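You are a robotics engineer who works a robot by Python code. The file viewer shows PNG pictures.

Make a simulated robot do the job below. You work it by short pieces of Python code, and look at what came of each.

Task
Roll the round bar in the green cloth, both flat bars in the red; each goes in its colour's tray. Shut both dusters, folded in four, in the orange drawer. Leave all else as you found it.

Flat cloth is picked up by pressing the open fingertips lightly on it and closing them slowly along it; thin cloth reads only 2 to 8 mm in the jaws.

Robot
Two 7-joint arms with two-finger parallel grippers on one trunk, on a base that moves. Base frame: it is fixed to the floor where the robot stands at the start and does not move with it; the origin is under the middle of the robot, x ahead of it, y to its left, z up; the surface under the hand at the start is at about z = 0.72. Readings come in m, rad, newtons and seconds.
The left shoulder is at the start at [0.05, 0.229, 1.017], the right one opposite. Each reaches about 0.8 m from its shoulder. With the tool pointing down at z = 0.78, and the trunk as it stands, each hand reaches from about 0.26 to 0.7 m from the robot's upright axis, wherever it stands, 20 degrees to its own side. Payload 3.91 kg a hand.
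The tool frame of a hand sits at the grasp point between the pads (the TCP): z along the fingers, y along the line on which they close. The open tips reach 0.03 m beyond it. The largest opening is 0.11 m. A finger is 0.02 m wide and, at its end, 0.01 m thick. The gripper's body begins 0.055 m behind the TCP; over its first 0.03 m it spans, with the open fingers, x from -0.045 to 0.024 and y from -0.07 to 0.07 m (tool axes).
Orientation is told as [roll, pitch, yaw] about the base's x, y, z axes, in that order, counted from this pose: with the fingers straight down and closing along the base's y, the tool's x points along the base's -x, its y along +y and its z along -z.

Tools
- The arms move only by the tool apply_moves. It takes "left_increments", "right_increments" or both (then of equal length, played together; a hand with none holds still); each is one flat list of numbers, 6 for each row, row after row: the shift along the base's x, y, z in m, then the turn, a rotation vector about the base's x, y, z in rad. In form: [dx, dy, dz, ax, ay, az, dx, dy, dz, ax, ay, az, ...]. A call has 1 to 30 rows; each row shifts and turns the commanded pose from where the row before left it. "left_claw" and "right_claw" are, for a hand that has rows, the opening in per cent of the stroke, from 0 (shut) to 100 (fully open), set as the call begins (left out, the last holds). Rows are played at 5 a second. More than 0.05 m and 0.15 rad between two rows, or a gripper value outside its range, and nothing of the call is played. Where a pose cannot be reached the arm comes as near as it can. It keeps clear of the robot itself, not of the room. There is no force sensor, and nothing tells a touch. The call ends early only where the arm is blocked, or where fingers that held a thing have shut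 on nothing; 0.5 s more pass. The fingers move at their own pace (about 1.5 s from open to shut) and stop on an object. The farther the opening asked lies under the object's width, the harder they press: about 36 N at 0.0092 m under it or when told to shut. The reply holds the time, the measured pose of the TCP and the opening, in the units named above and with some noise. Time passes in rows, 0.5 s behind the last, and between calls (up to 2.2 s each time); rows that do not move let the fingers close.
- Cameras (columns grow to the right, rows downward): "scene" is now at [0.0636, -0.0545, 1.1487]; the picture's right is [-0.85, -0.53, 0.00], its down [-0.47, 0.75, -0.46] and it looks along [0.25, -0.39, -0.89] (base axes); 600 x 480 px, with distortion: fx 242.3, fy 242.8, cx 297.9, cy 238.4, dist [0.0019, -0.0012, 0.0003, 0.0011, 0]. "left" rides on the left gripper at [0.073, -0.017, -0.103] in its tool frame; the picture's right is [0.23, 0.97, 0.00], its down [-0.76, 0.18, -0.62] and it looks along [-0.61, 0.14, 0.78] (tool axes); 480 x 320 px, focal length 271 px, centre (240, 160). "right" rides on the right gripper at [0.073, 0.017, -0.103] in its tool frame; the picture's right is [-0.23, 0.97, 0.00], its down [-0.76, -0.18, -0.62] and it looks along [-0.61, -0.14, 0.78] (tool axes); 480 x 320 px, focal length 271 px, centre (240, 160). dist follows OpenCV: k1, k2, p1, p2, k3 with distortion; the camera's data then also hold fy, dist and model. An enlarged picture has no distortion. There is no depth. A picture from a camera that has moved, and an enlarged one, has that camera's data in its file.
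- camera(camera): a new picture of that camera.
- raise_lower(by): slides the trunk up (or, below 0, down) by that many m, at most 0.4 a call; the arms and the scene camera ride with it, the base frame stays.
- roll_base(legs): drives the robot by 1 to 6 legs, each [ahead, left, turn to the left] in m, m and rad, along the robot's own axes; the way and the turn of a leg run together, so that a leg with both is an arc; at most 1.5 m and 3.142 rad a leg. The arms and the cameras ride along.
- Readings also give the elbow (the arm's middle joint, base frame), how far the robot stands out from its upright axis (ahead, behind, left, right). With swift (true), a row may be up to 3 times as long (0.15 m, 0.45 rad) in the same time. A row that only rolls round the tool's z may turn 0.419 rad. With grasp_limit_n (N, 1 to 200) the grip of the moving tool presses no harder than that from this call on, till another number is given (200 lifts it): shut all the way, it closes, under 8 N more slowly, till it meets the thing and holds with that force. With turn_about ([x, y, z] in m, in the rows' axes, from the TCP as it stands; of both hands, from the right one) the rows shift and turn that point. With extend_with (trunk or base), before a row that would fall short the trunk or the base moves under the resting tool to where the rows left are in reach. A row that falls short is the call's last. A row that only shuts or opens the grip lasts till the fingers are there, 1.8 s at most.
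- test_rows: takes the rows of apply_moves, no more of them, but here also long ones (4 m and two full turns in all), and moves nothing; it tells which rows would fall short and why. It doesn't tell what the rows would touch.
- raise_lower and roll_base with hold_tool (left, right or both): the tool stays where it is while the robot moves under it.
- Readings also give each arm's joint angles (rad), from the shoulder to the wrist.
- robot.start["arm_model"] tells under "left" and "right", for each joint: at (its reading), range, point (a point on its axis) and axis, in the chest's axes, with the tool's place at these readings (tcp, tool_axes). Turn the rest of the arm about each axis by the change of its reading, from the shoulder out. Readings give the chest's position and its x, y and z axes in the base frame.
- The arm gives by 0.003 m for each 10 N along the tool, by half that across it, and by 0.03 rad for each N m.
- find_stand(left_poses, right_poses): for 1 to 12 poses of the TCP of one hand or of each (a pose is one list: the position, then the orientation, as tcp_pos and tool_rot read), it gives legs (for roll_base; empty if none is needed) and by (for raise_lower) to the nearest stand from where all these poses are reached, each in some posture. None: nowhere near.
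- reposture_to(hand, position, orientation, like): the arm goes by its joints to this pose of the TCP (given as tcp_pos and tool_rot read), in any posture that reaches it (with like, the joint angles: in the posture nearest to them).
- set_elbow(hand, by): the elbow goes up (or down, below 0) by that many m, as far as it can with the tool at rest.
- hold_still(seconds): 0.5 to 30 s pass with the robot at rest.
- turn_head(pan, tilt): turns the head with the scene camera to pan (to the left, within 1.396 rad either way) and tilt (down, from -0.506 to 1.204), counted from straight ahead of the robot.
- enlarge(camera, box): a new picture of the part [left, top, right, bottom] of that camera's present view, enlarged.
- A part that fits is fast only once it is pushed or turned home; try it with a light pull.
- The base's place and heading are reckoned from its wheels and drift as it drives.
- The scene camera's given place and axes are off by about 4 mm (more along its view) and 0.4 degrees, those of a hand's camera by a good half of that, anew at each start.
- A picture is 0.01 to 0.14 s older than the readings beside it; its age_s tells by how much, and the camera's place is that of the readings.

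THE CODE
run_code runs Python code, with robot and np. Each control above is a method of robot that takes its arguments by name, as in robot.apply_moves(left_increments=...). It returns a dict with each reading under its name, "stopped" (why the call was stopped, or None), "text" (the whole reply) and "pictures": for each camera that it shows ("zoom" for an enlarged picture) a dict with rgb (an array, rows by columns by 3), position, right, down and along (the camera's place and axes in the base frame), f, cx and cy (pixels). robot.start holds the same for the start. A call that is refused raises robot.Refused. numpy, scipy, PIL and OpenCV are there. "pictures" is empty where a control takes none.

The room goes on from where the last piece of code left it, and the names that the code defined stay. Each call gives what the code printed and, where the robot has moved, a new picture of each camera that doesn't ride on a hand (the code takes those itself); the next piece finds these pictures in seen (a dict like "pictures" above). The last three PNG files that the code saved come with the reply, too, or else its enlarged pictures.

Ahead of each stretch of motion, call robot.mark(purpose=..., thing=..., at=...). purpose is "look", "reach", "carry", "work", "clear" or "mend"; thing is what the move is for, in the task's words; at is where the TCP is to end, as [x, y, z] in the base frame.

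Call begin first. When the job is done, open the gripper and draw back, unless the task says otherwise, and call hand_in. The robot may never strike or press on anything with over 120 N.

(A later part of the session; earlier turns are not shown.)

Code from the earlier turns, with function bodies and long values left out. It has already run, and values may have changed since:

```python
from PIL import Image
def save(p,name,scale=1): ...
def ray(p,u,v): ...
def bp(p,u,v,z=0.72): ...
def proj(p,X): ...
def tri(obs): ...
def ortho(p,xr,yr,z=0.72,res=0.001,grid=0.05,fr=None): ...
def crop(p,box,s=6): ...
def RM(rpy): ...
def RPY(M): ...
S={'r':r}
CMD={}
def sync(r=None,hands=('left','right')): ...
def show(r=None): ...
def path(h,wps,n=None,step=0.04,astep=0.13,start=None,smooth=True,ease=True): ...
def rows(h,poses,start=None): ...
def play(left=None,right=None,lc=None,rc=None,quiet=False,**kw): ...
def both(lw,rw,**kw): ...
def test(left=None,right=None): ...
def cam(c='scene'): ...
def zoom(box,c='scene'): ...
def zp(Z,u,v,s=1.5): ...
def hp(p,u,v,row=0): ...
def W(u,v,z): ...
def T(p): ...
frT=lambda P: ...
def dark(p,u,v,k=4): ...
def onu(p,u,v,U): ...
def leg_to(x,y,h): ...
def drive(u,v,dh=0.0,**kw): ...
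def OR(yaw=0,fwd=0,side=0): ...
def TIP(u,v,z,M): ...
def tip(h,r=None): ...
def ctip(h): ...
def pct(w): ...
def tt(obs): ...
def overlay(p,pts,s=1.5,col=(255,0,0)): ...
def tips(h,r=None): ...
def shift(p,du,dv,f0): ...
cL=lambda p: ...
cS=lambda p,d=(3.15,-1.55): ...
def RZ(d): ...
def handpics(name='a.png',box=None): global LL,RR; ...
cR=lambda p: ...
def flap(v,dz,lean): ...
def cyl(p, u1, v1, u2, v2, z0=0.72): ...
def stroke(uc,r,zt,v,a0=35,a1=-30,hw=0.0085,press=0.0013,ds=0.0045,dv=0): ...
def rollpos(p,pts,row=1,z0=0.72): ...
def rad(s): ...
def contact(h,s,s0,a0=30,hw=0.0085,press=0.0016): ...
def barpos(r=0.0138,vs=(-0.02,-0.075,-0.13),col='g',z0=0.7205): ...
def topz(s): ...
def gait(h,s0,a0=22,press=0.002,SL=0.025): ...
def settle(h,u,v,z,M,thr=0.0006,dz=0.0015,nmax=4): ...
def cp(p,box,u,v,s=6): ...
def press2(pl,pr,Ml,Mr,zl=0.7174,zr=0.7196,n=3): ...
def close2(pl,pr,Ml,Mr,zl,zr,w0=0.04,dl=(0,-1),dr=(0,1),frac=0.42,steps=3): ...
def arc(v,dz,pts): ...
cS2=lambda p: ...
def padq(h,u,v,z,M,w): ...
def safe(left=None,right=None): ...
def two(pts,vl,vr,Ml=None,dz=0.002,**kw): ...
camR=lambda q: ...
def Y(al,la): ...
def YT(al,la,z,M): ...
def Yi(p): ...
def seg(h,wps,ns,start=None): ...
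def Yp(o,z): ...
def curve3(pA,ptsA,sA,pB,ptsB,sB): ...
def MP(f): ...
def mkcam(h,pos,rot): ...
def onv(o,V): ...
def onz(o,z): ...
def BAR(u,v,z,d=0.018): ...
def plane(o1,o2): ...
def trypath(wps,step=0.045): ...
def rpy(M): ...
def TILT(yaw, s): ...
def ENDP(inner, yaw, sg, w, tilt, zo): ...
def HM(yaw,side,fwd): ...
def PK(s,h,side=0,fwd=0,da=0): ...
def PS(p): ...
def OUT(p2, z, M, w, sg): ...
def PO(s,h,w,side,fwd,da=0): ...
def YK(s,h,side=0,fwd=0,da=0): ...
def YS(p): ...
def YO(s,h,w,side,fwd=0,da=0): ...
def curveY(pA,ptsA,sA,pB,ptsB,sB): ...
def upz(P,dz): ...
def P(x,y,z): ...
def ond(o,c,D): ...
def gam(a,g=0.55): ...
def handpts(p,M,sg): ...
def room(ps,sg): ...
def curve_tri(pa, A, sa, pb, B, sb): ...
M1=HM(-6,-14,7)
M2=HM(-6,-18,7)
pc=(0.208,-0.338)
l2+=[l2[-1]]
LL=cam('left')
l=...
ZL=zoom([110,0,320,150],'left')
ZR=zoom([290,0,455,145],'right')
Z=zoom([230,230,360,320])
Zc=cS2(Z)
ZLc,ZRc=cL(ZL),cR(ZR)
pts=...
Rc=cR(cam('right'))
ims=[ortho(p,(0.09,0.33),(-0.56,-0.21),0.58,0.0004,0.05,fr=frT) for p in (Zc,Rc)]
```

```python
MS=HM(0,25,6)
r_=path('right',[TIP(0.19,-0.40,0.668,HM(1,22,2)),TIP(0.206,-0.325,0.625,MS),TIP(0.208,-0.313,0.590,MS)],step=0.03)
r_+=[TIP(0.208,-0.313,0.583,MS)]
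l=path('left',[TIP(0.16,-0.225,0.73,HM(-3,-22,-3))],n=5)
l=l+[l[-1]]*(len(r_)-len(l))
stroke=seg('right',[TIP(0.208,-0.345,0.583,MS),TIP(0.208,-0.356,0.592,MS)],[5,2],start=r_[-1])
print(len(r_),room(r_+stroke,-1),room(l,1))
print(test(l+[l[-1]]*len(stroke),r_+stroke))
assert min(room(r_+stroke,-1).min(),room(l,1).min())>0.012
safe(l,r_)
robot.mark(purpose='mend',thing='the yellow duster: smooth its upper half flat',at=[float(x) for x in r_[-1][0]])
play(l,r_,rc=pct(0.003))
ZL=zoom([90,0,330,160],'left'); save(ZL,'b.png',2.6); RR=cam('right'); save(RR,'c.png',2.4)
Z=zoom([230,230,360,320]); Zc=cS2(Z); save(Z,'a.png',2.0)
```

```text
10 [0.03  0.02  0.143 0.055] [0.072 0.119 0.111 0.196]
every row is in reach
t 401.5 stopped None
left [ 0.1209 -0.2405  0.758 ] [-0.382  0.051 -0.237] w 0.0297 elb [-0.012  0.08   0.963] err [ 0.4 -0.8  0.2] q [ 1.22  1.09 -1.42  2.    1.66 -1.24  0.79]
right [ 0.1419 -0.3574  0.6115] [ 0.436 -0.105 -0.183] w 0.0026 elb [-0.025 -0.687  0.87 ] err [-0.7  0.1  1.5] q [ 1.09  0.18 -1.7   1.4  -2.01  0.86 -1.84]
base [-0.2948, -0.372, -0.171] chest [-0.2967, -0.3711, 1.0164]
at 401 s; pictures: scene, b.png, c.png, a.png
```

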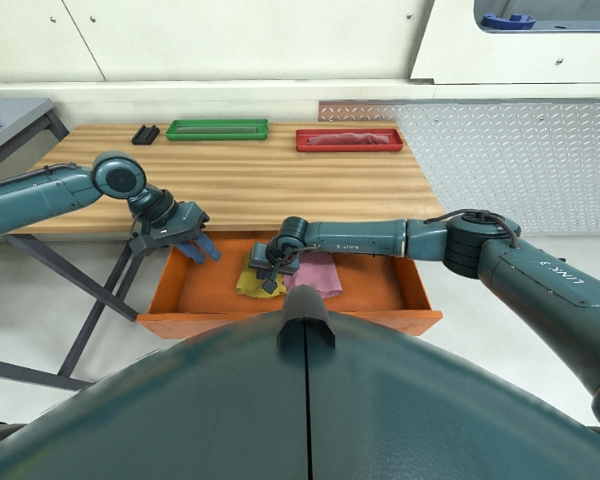

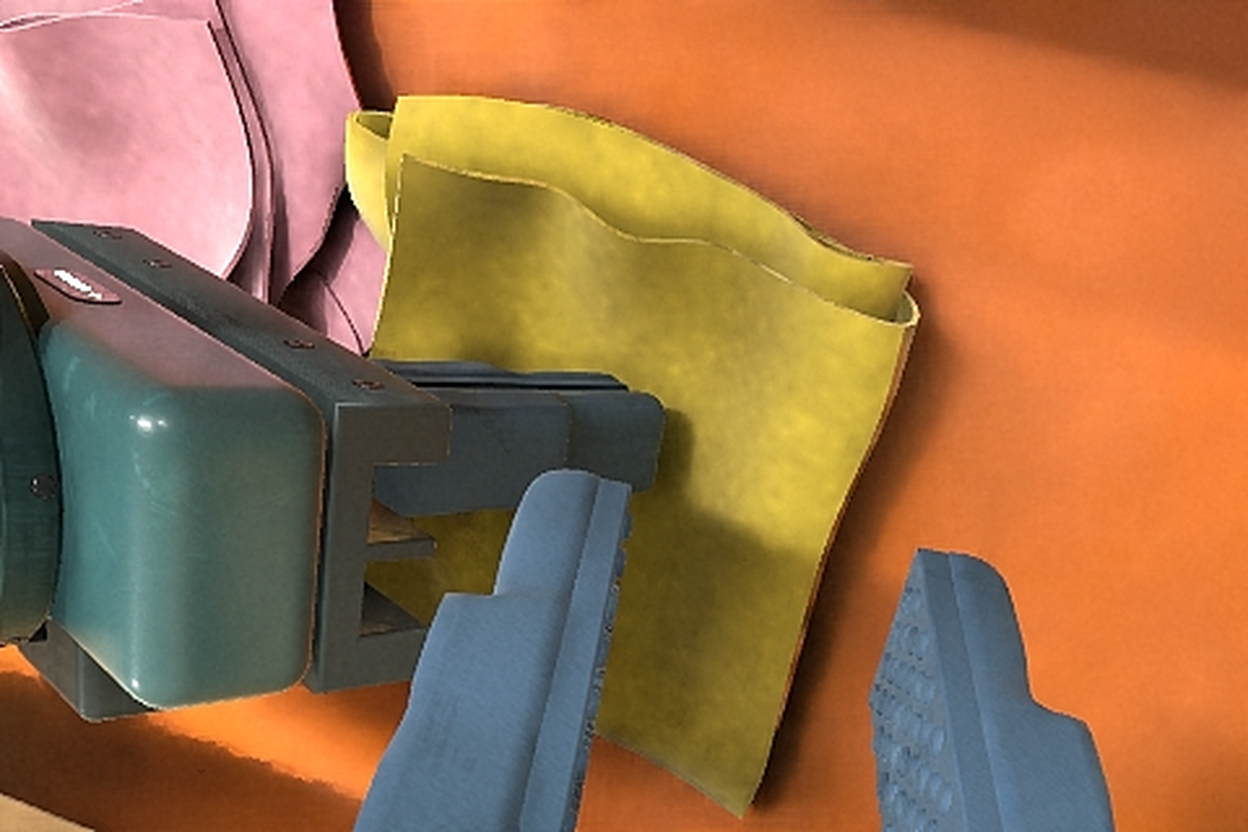

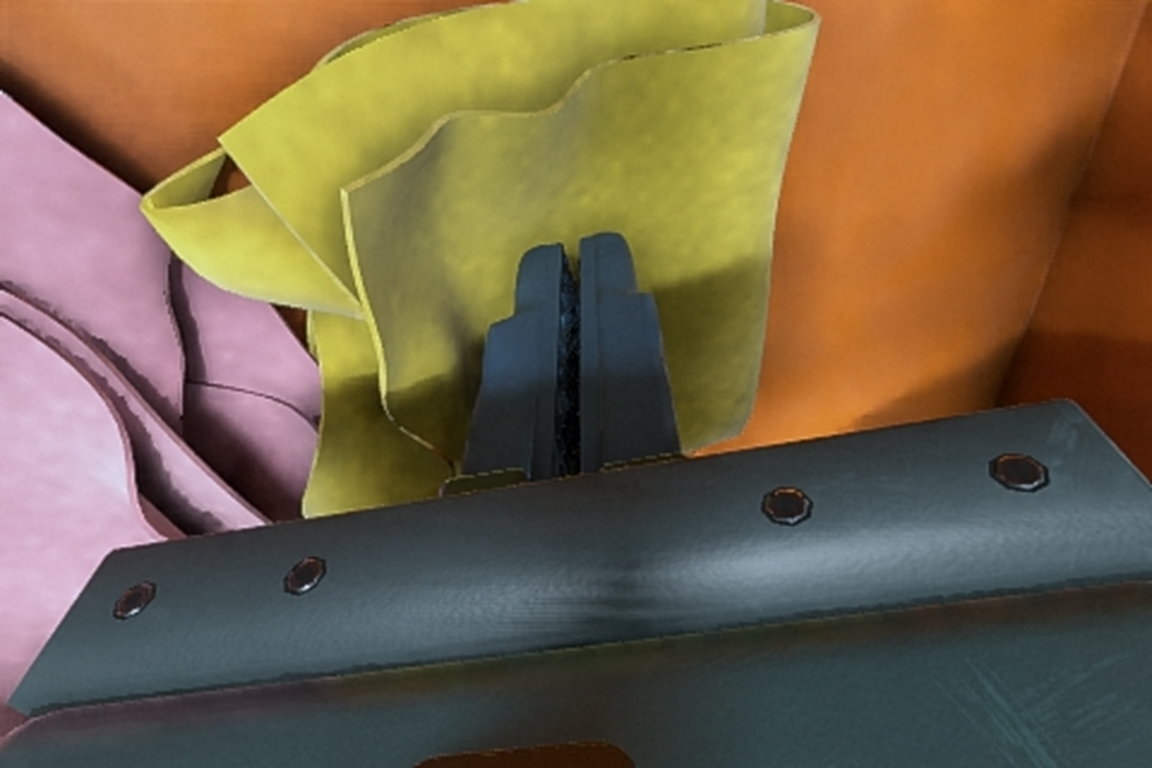

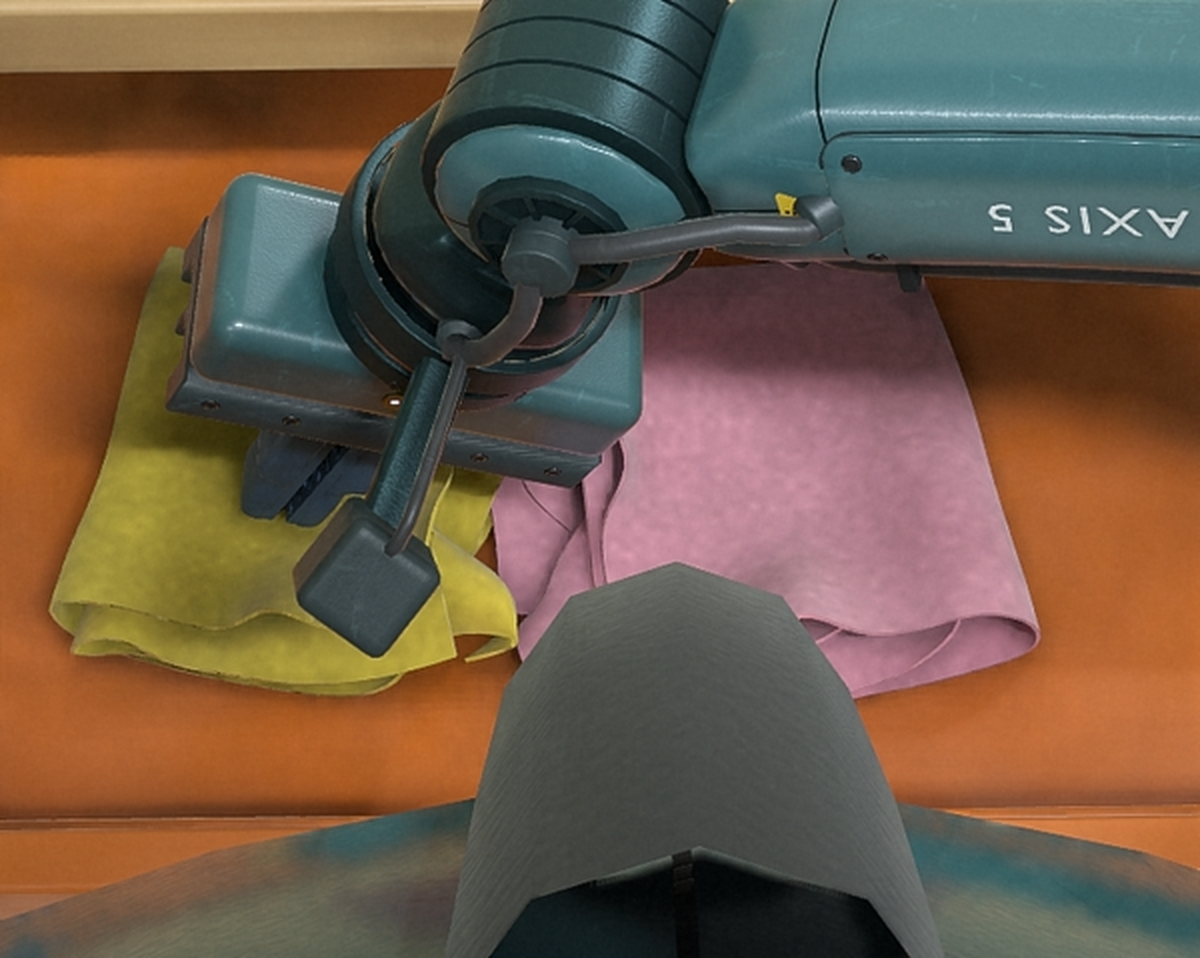

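```python
st=seg('right',[TIP(0.207,-0.343,0.584,MS)],[5])
safe(right=st)
robot.mark(purpose='mend',thing='the yellow duster: smooth its upper half flat',at=[float(x) for x in st[-1][0]])
play(right=st)
ZL=zoom([60,0,300,160],'left'); save(ZL,'b.png',2.6); RR=cam('right'); save(RR,'c.png',2.4)
Z=zoom([230,230,360,320]); Zc=cS2(Z); save(Z,'a.png',2.0)
```

```text
t 402.8 stopped None
left [ 0.1209 -0.2406  0.758 ] [-0.382  0.051 -0.237] w 0.0297 elb [-0.012  0.081  0.963] err [ 0.4 -0.9  0.2] q [ 1.22  1.09 -1.42  2.    1.66 -1.24  0.79]
right [ 0.1354 -0.3874  0.6119] [ 0.438 -0.107 -0.183] w 0.0026 elb [-0.034 -0.715  0.873] err [-0.7 -0.5  0.9] q [ 1.09  0.27 -1.7   1.49 -2.01  0.84 -1.85]
base [-0.2948, -0.372, -0.171] chest [-0.2967, -0.3712, 1.0164]
at 403 s; pictures: scene, b.png, c.png, a.png
```

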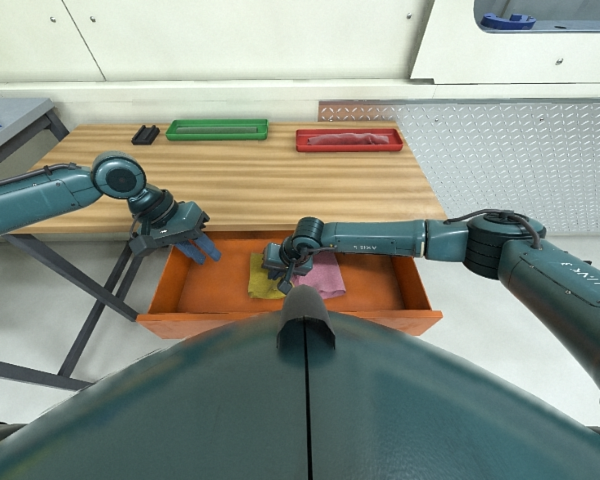

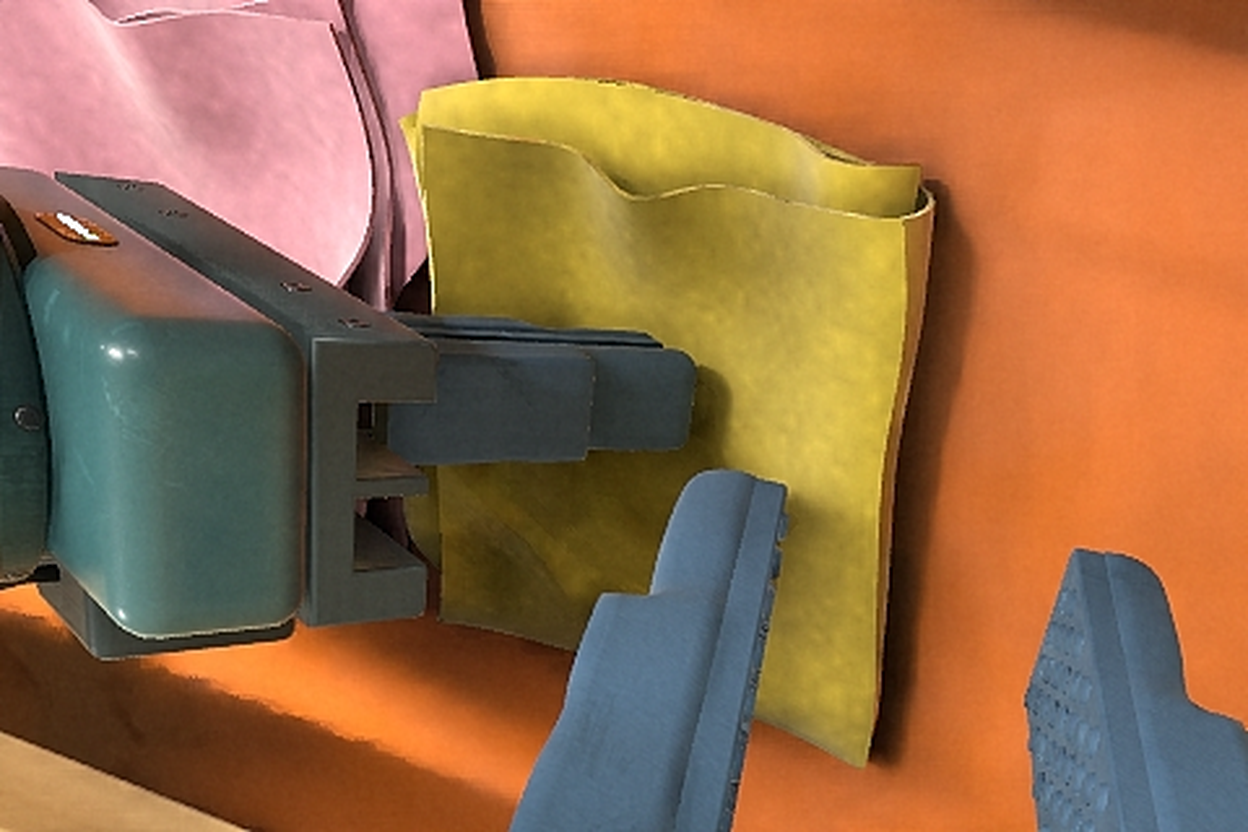

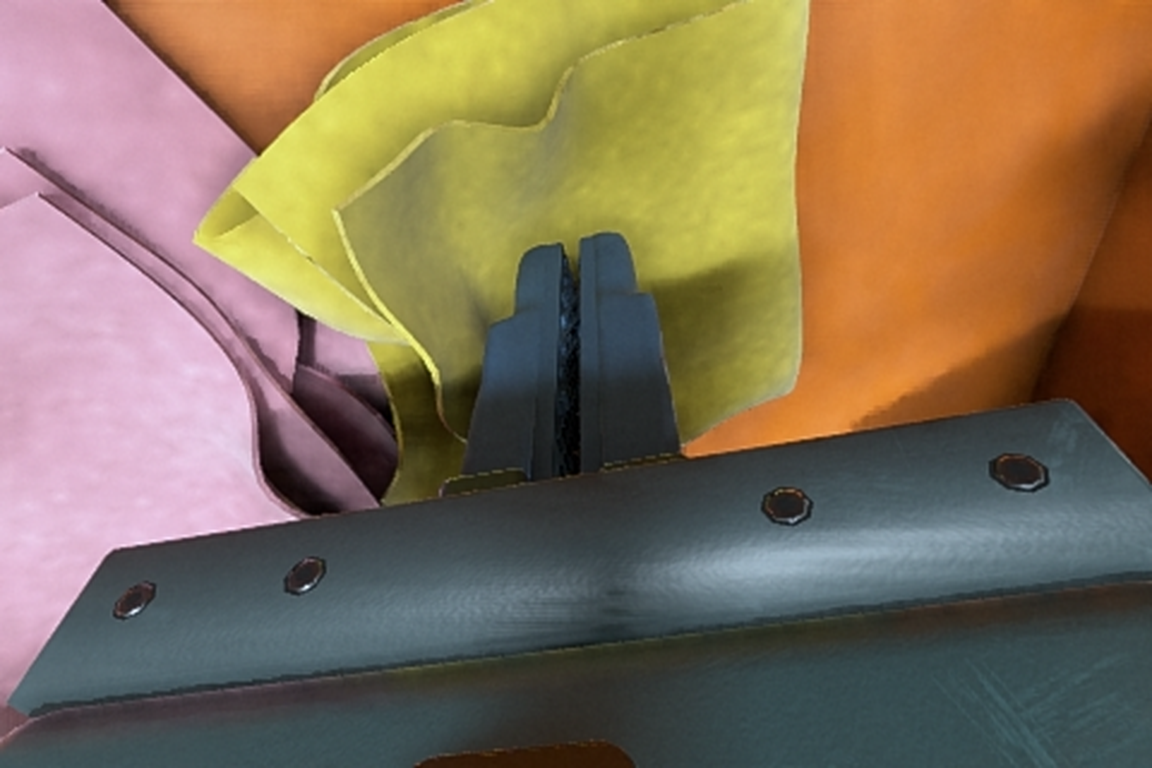

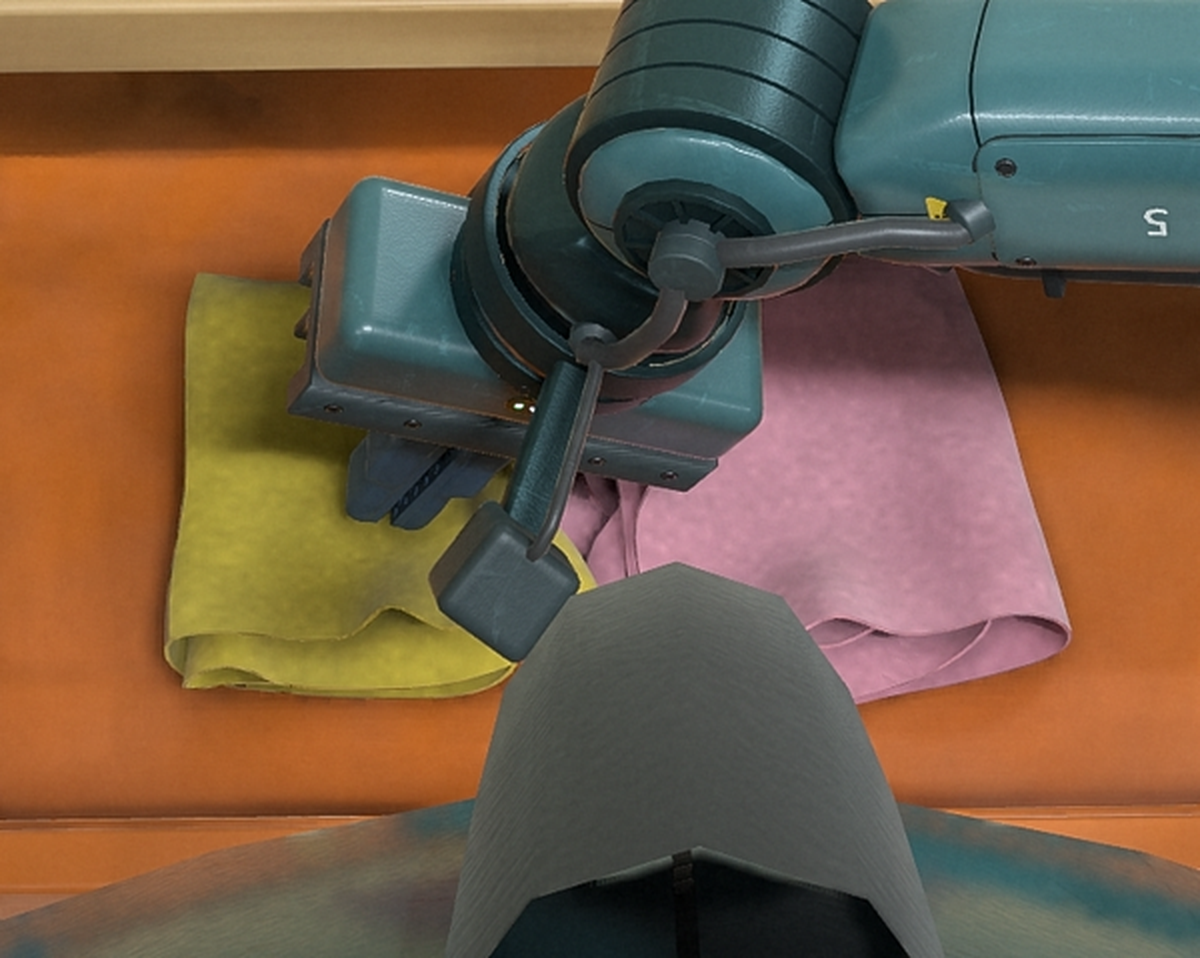

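```python
r_=seg('right',[TIP(0.208,-0.313,0.584,MS)],[4])
r_+=seg('right',[TIP(0.207,-0.314,0.615,MS),TIP(0.195,-0.37,0.665,HM(1,23,3)),TIP(0.165,-0.50,0.69,HM(3,24,-2))],[2,3,4],start=r_[-1])
print(room(r_,-1)); safe(right=r_)
robot.mark(purpose='mend',thing='the yellow duster: slide it back off the pink one',at=[float(x) for x in r_[-1][0]])
play(right=r_)
ZL=zoom([60,0,300,160],'left'); save(ZL,'b.png',2.6); ZR=zoom([230,0,450,170],'right'); save(ZR,'c.png',2.6)
Z=zoom([230,230,360,320]); Zc=cS2(Z); save(Z,'a.png',2.0)
```

```text
[0.029 0.019 0.105 0.056]
t 406.1 stopped None
left [ 0.1209 -0.2404  0.758 ] [-0.382  0.051 -0.237] w 0.0297 elb [-0.012  0.081  0.963] err [ 0.4 -0.7  0.2] q [ 1.22  1.09 -1.42  2.    1.66 -1.24  0.79]
right [ 0.0704 -0.5344  0.7182] [ 0.423  0.035 -0.129] w 0.0026 elb [-0.111 -0.85   0.941] err [-0.4 -0.5  0.8] q [ 1.24  0.81 -1.58  1.95 -1.64  1.06 -2.09]
base [-0.2948, -0.372, -0.171] chest [-0.2967, -0.3711, 1.0164]
at 406 s; pictures: scene, b.png, c.png, a.png
```

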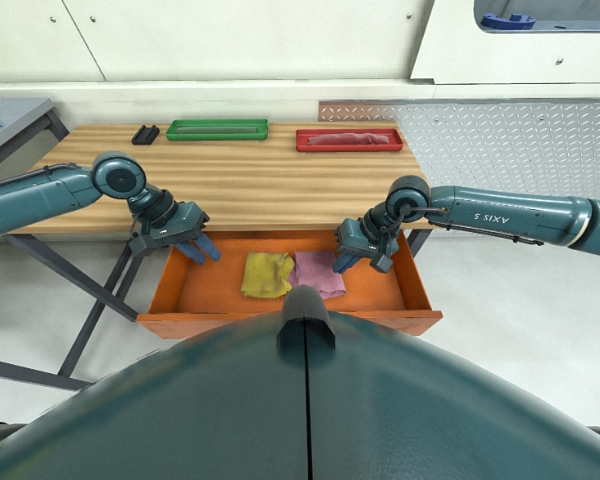

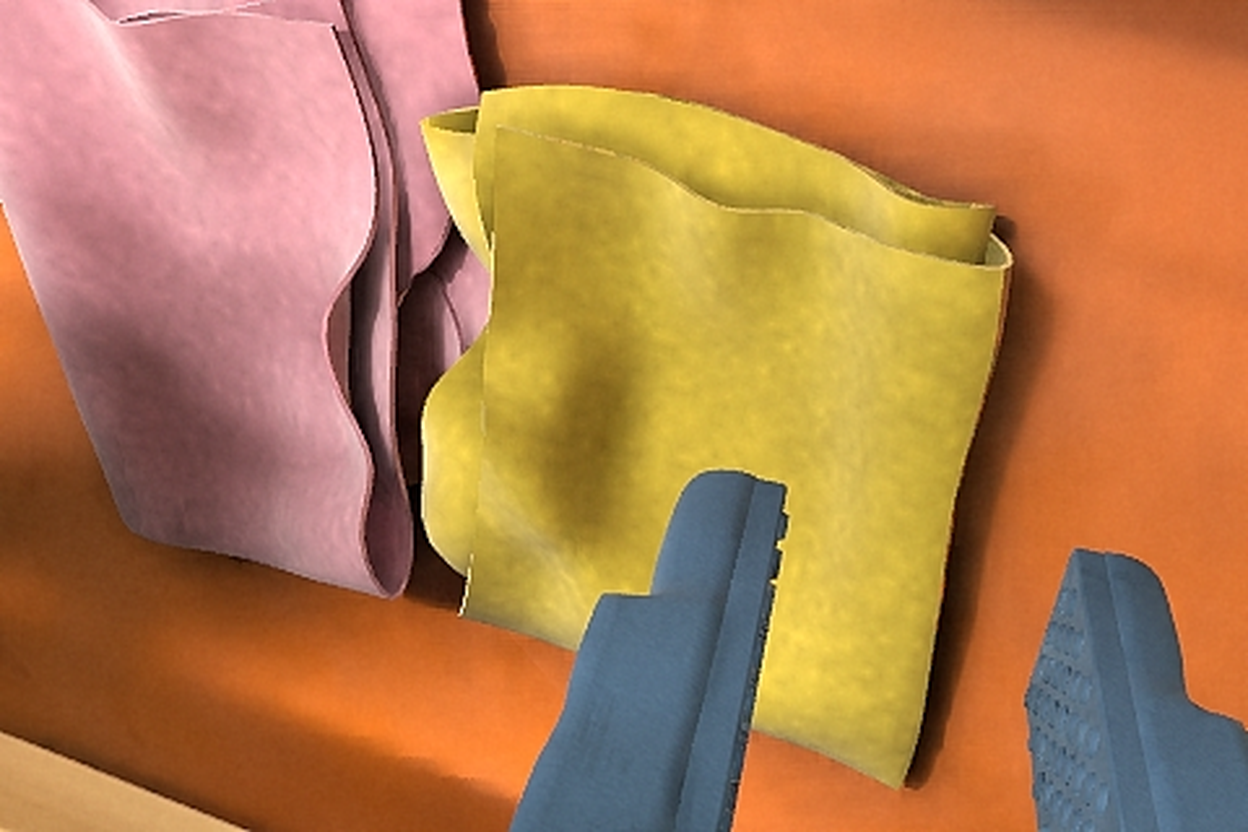

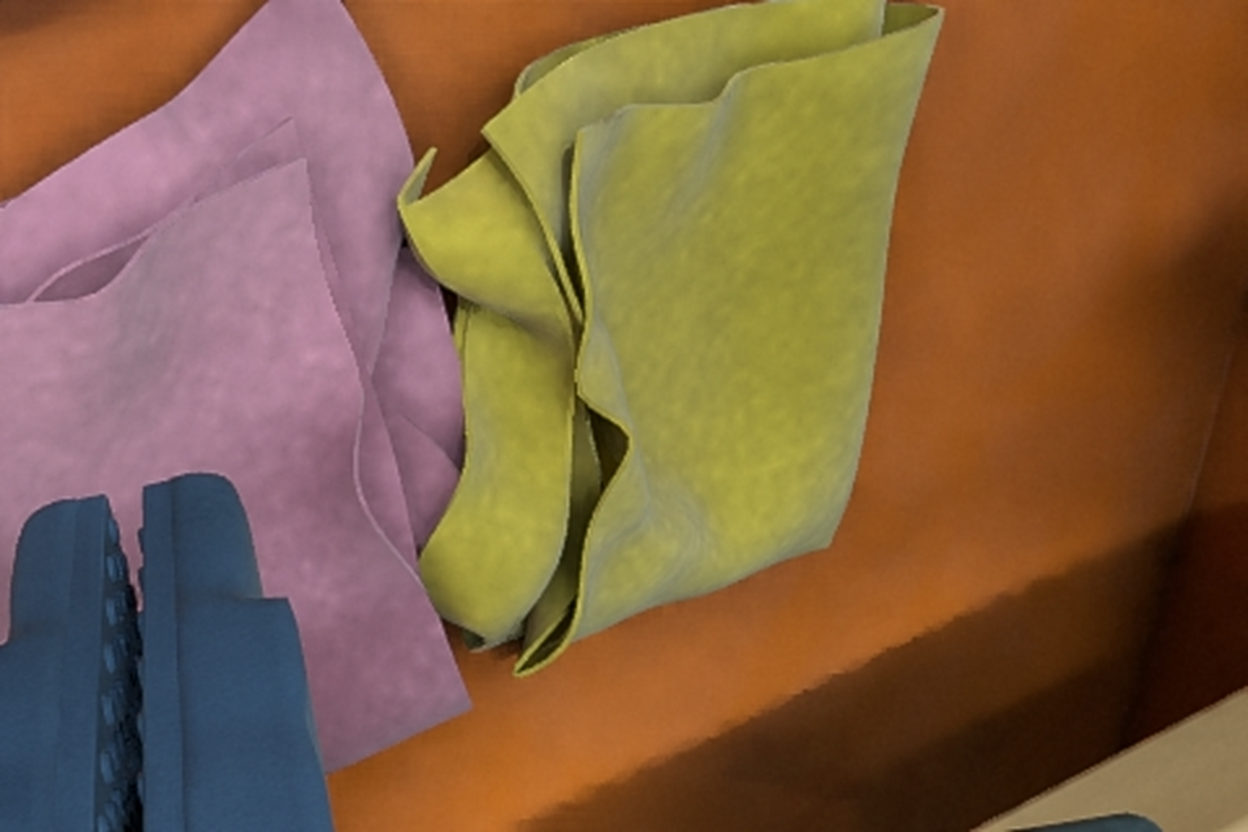

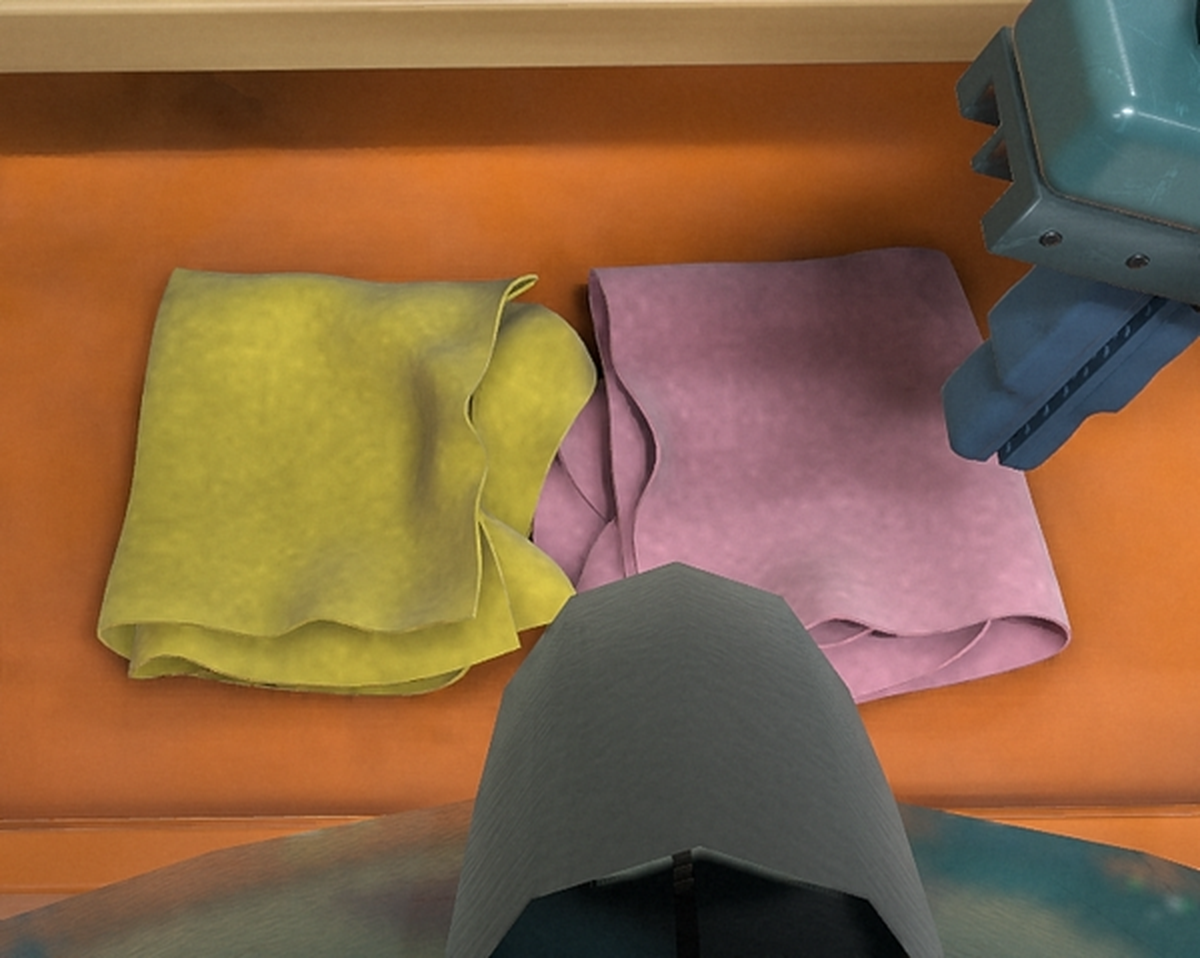

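```python
ZLc,ZRc=cL(ZL),cR(ZR)
print('apex',tt([zp(Zc,468,412,2),zp(ZRc,630,433,2.6)]),'L1 corner',tt([zp(Zc,475,615,2),zp(ZRc,578,130,2.6),zp(ZLc,497,127,2.6)]))
print('flank',T(bp(*zp(Zc,420,440,2),0.583)).round(3))
MY=HM(-3,-12,7); pa=(0.203,-0.326)
l=path('left',[OUT((0.185,-0.29),0.665,HM(-3,-16,3),0.003,1),OUT(pa,0.61,MY,0.003,1),OUT(pa,0.584,MY,0.003,1)],step=0.03)
l+=[OUT(pa,0.5775,MY,0.003,1)]
sp=seg('left',[OUT(pa,0.5775,MY,0.052,1)],[3],start=l[-1]); sp+=[sp[-1]]*2
print(len(l),room(l+sp,1)); assert room(l+sp,1).min()>0.011
safe(l+sp)
robot.mark(purpose='mend',thing='the yellow duster: lay its standing edge flat',at=[float(x) for x in sp[-1][0]])
play(l,lc=pct(0.003),quiet=True); print('err',round((S['r']['left_tcp_pos'][2]-CMD['left'][0][2])*1000,2),S['r']['left_gripper_width'])
play(sp,lc=pct(0.052))
LL=cam('left'); save(LL,'b.png',2.4); ZR=zoom([230,0,450,170],'right'); save(ZR,'c.png',2.6)
Z=zoom([230,230,360,320]); Zc=cS2(Z); save(Z,'a.png',2.0)
```

```text
apex (array([ 0.2177, -0.3634,  0.6071]), array([0.1, 0.1])) L1 corner (array([ 0.1578, -0.3683,  0.5979]), array([0.8, 0.4, 1. ]))
flank [ 0.223 -0.347  0.583]
9 [0.028 0.01  0.104 0.07 ]
Traceback (most recent call last):
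  File "code217", line 8, in <module>
    print(len(l),room(l+sp,1)); assert room(l+sp,1).min()>0.011
                                       ^^^^^^^^^^^^^^^^^^^^^^^^
AssertionError
at 406 s; pictures: none, as the robot has not moved
```

```python
MY=HM(-3,-12,6); pa=(0.207,-0.326)
l=path('left',[OUT((0.187,-0.29),0.665,HM(-3,-16,3),0.003,1),OUT(pa,0.61,MY,0.003,1),OUT(pa,0.584,MY,0.003,1)],step=0.03)
l+=[OUT(pa,0.5775,MY,0.003,1)]
sp=seg('left',[OUT(pa,0.5775,MY,0.052,1)],[3],start=l[-1]); sp+=[sp[-1]]*2
print(len(l),room(l+sp,1)); assert room(l+sp,1).min()>0.011
safe(l+sp)
robot.mark(purpose='mend',thing='the yellow duster: lay its standing edge flat',at=[float(x) for x in sp[-1][0]])
play(l,lc=pct(0.003),quiet=True); print('err',round((S['r']['left_tcp_pos'][2]-CMD['left'][0][2])*1000,2),S['r']['left_gripper_width'])
play(sp,lc=pct(0.052))
LL=cam('left'); save(LL,'b.png',2.4); ZR=zoom([230,0,450,170],'right'); save(ZR,'c.png',2.6)
Z=zoom([230,230,360,320]); Zc=cS2(Z); save(Z,'a.png',2.0)
```

```text
9 [0.023 0.016 0.104 0.071]
err 0.51 0.003
t 409.4 stopped None
left [ 0.1372 -0.3764  0.6127] [-0.208 -0.105 -0.236] w 0.0515 elb [ 0.052 -0.055  0.879] err [ 0.9 -0.4  0.6] q [ 1.05  0.54 -1.6   1.67  1.08 -1.09  1.12]
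right [ 0.0705 -0.5342  0.7181] [ 0.421  0.035 -0.129] w 0.0026 elb [-0.111 -0.85   0.942] err [-0.3 -0.3  0.7] q [ 1.23  0.81 -1.58  1.95 -1.65  1.06 -2.09]
base [-0.2948, -0.372, -0.171] chest [-0.2968, -0.3711, 1.0179]
at 409 s; pictures: scene, b.png, c.png, a.png
```

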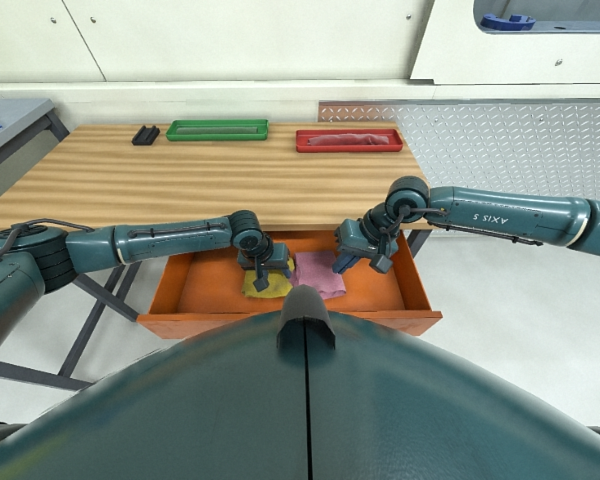

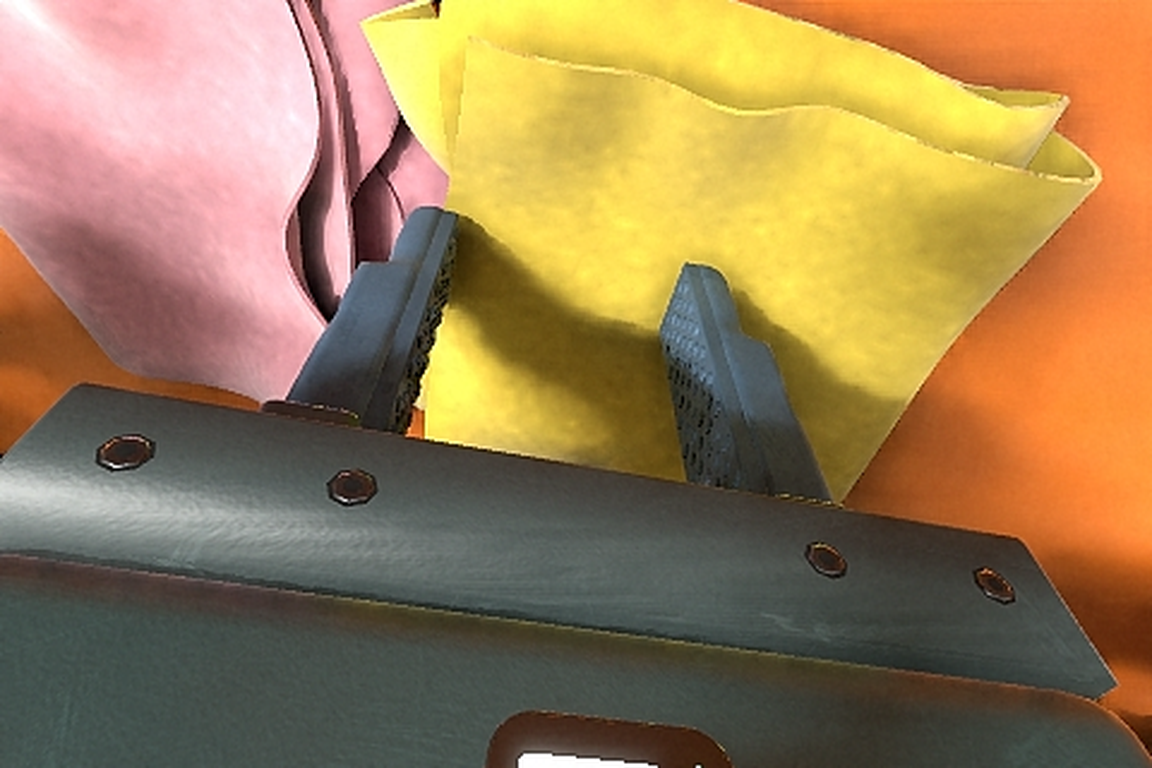

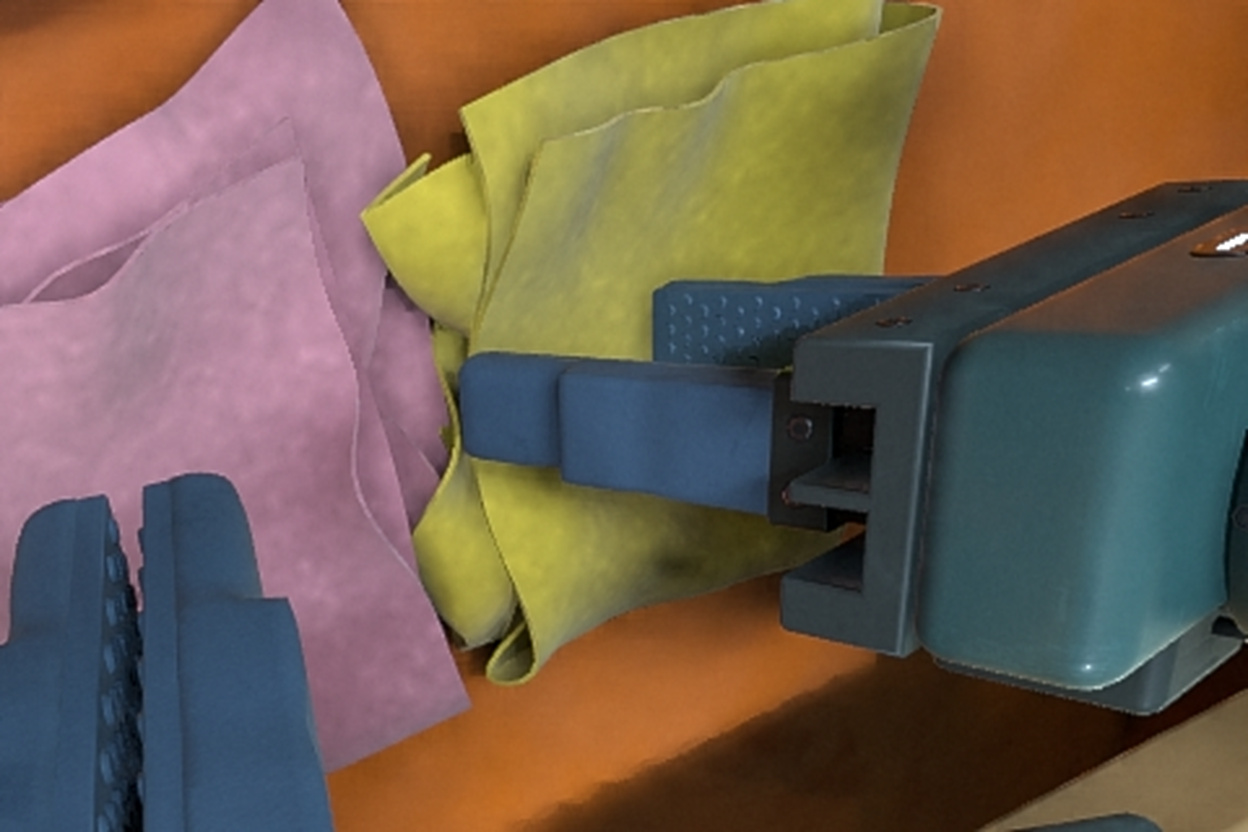

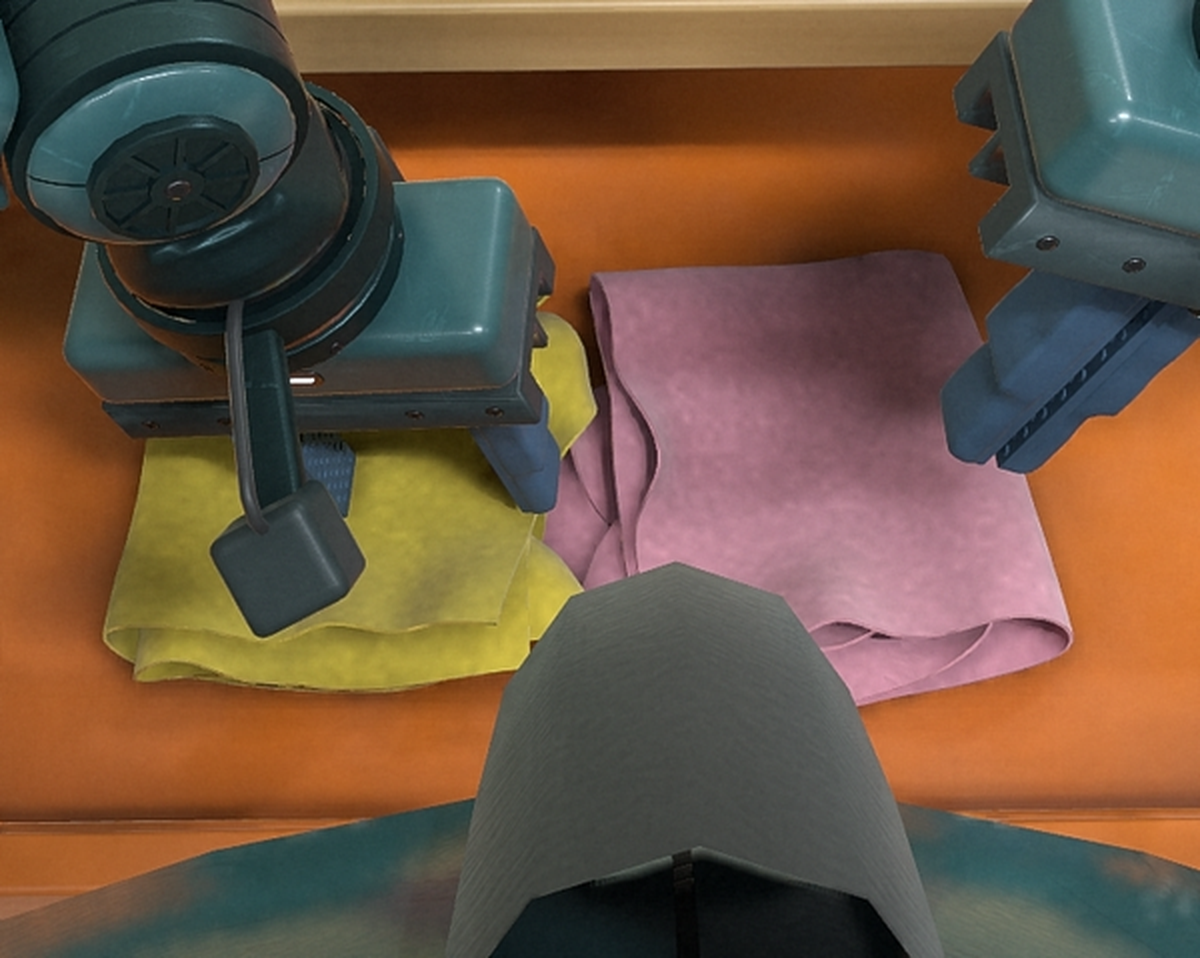

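```python
l=seg('left',[OUT(pa,0.592,MY,0.052,1),OUT((0.204,-0.324),0.622,HM(-3,-13,5),0.052,1),TIP(0.16,-0.275,0.725,HM(-3,-18,-3))],[3,2,5])
print(room(l,1)); safe(l)
robot.mark(purpose='clear',thing='the yellow duster in the orange drawer',at=[float(x) for x in l[-1][0]])
play(l)
ZL=zoom([90,0,330,160],'left'); save(ZL,'b.png',2.6); ZR=zoom([230,0,450,170],'right'); save(ZR,'c.png',2.6)
Z=zoom([230,230,360,320]); Zc=cS2(Z); save(Z,'a.png',2.0)
```

```text
[0.025 0.017 0.136 0.078]
t 412.0 stopped None
left [ 0.1113 -0.2918  0.7537] [-0.311  0.049 -0.234] w 0.0518 elb [0.023 0.042 0.947] err [ 0.3 -1.   0.2] q [ 1.21  0.91 -1.41  2.01  1.52 -1.31  1.  ]
right [ 0.0705 -0.5343  0.718 ] [ 0.421  0.035 -0.131] w 0.0026 elb [-0.111 -0.85   0.942] err [-0.3 -0.4  0.6] q [ 1.23  0.81 -1.58  1.95 -1.65  1.06 -2.09]
base [-0.2948, -0.372, -0.171] chest [-0.2967, -0.3712, 1.0176]
at 412 s; pictures: scene, b.png, c.png, a.png
```

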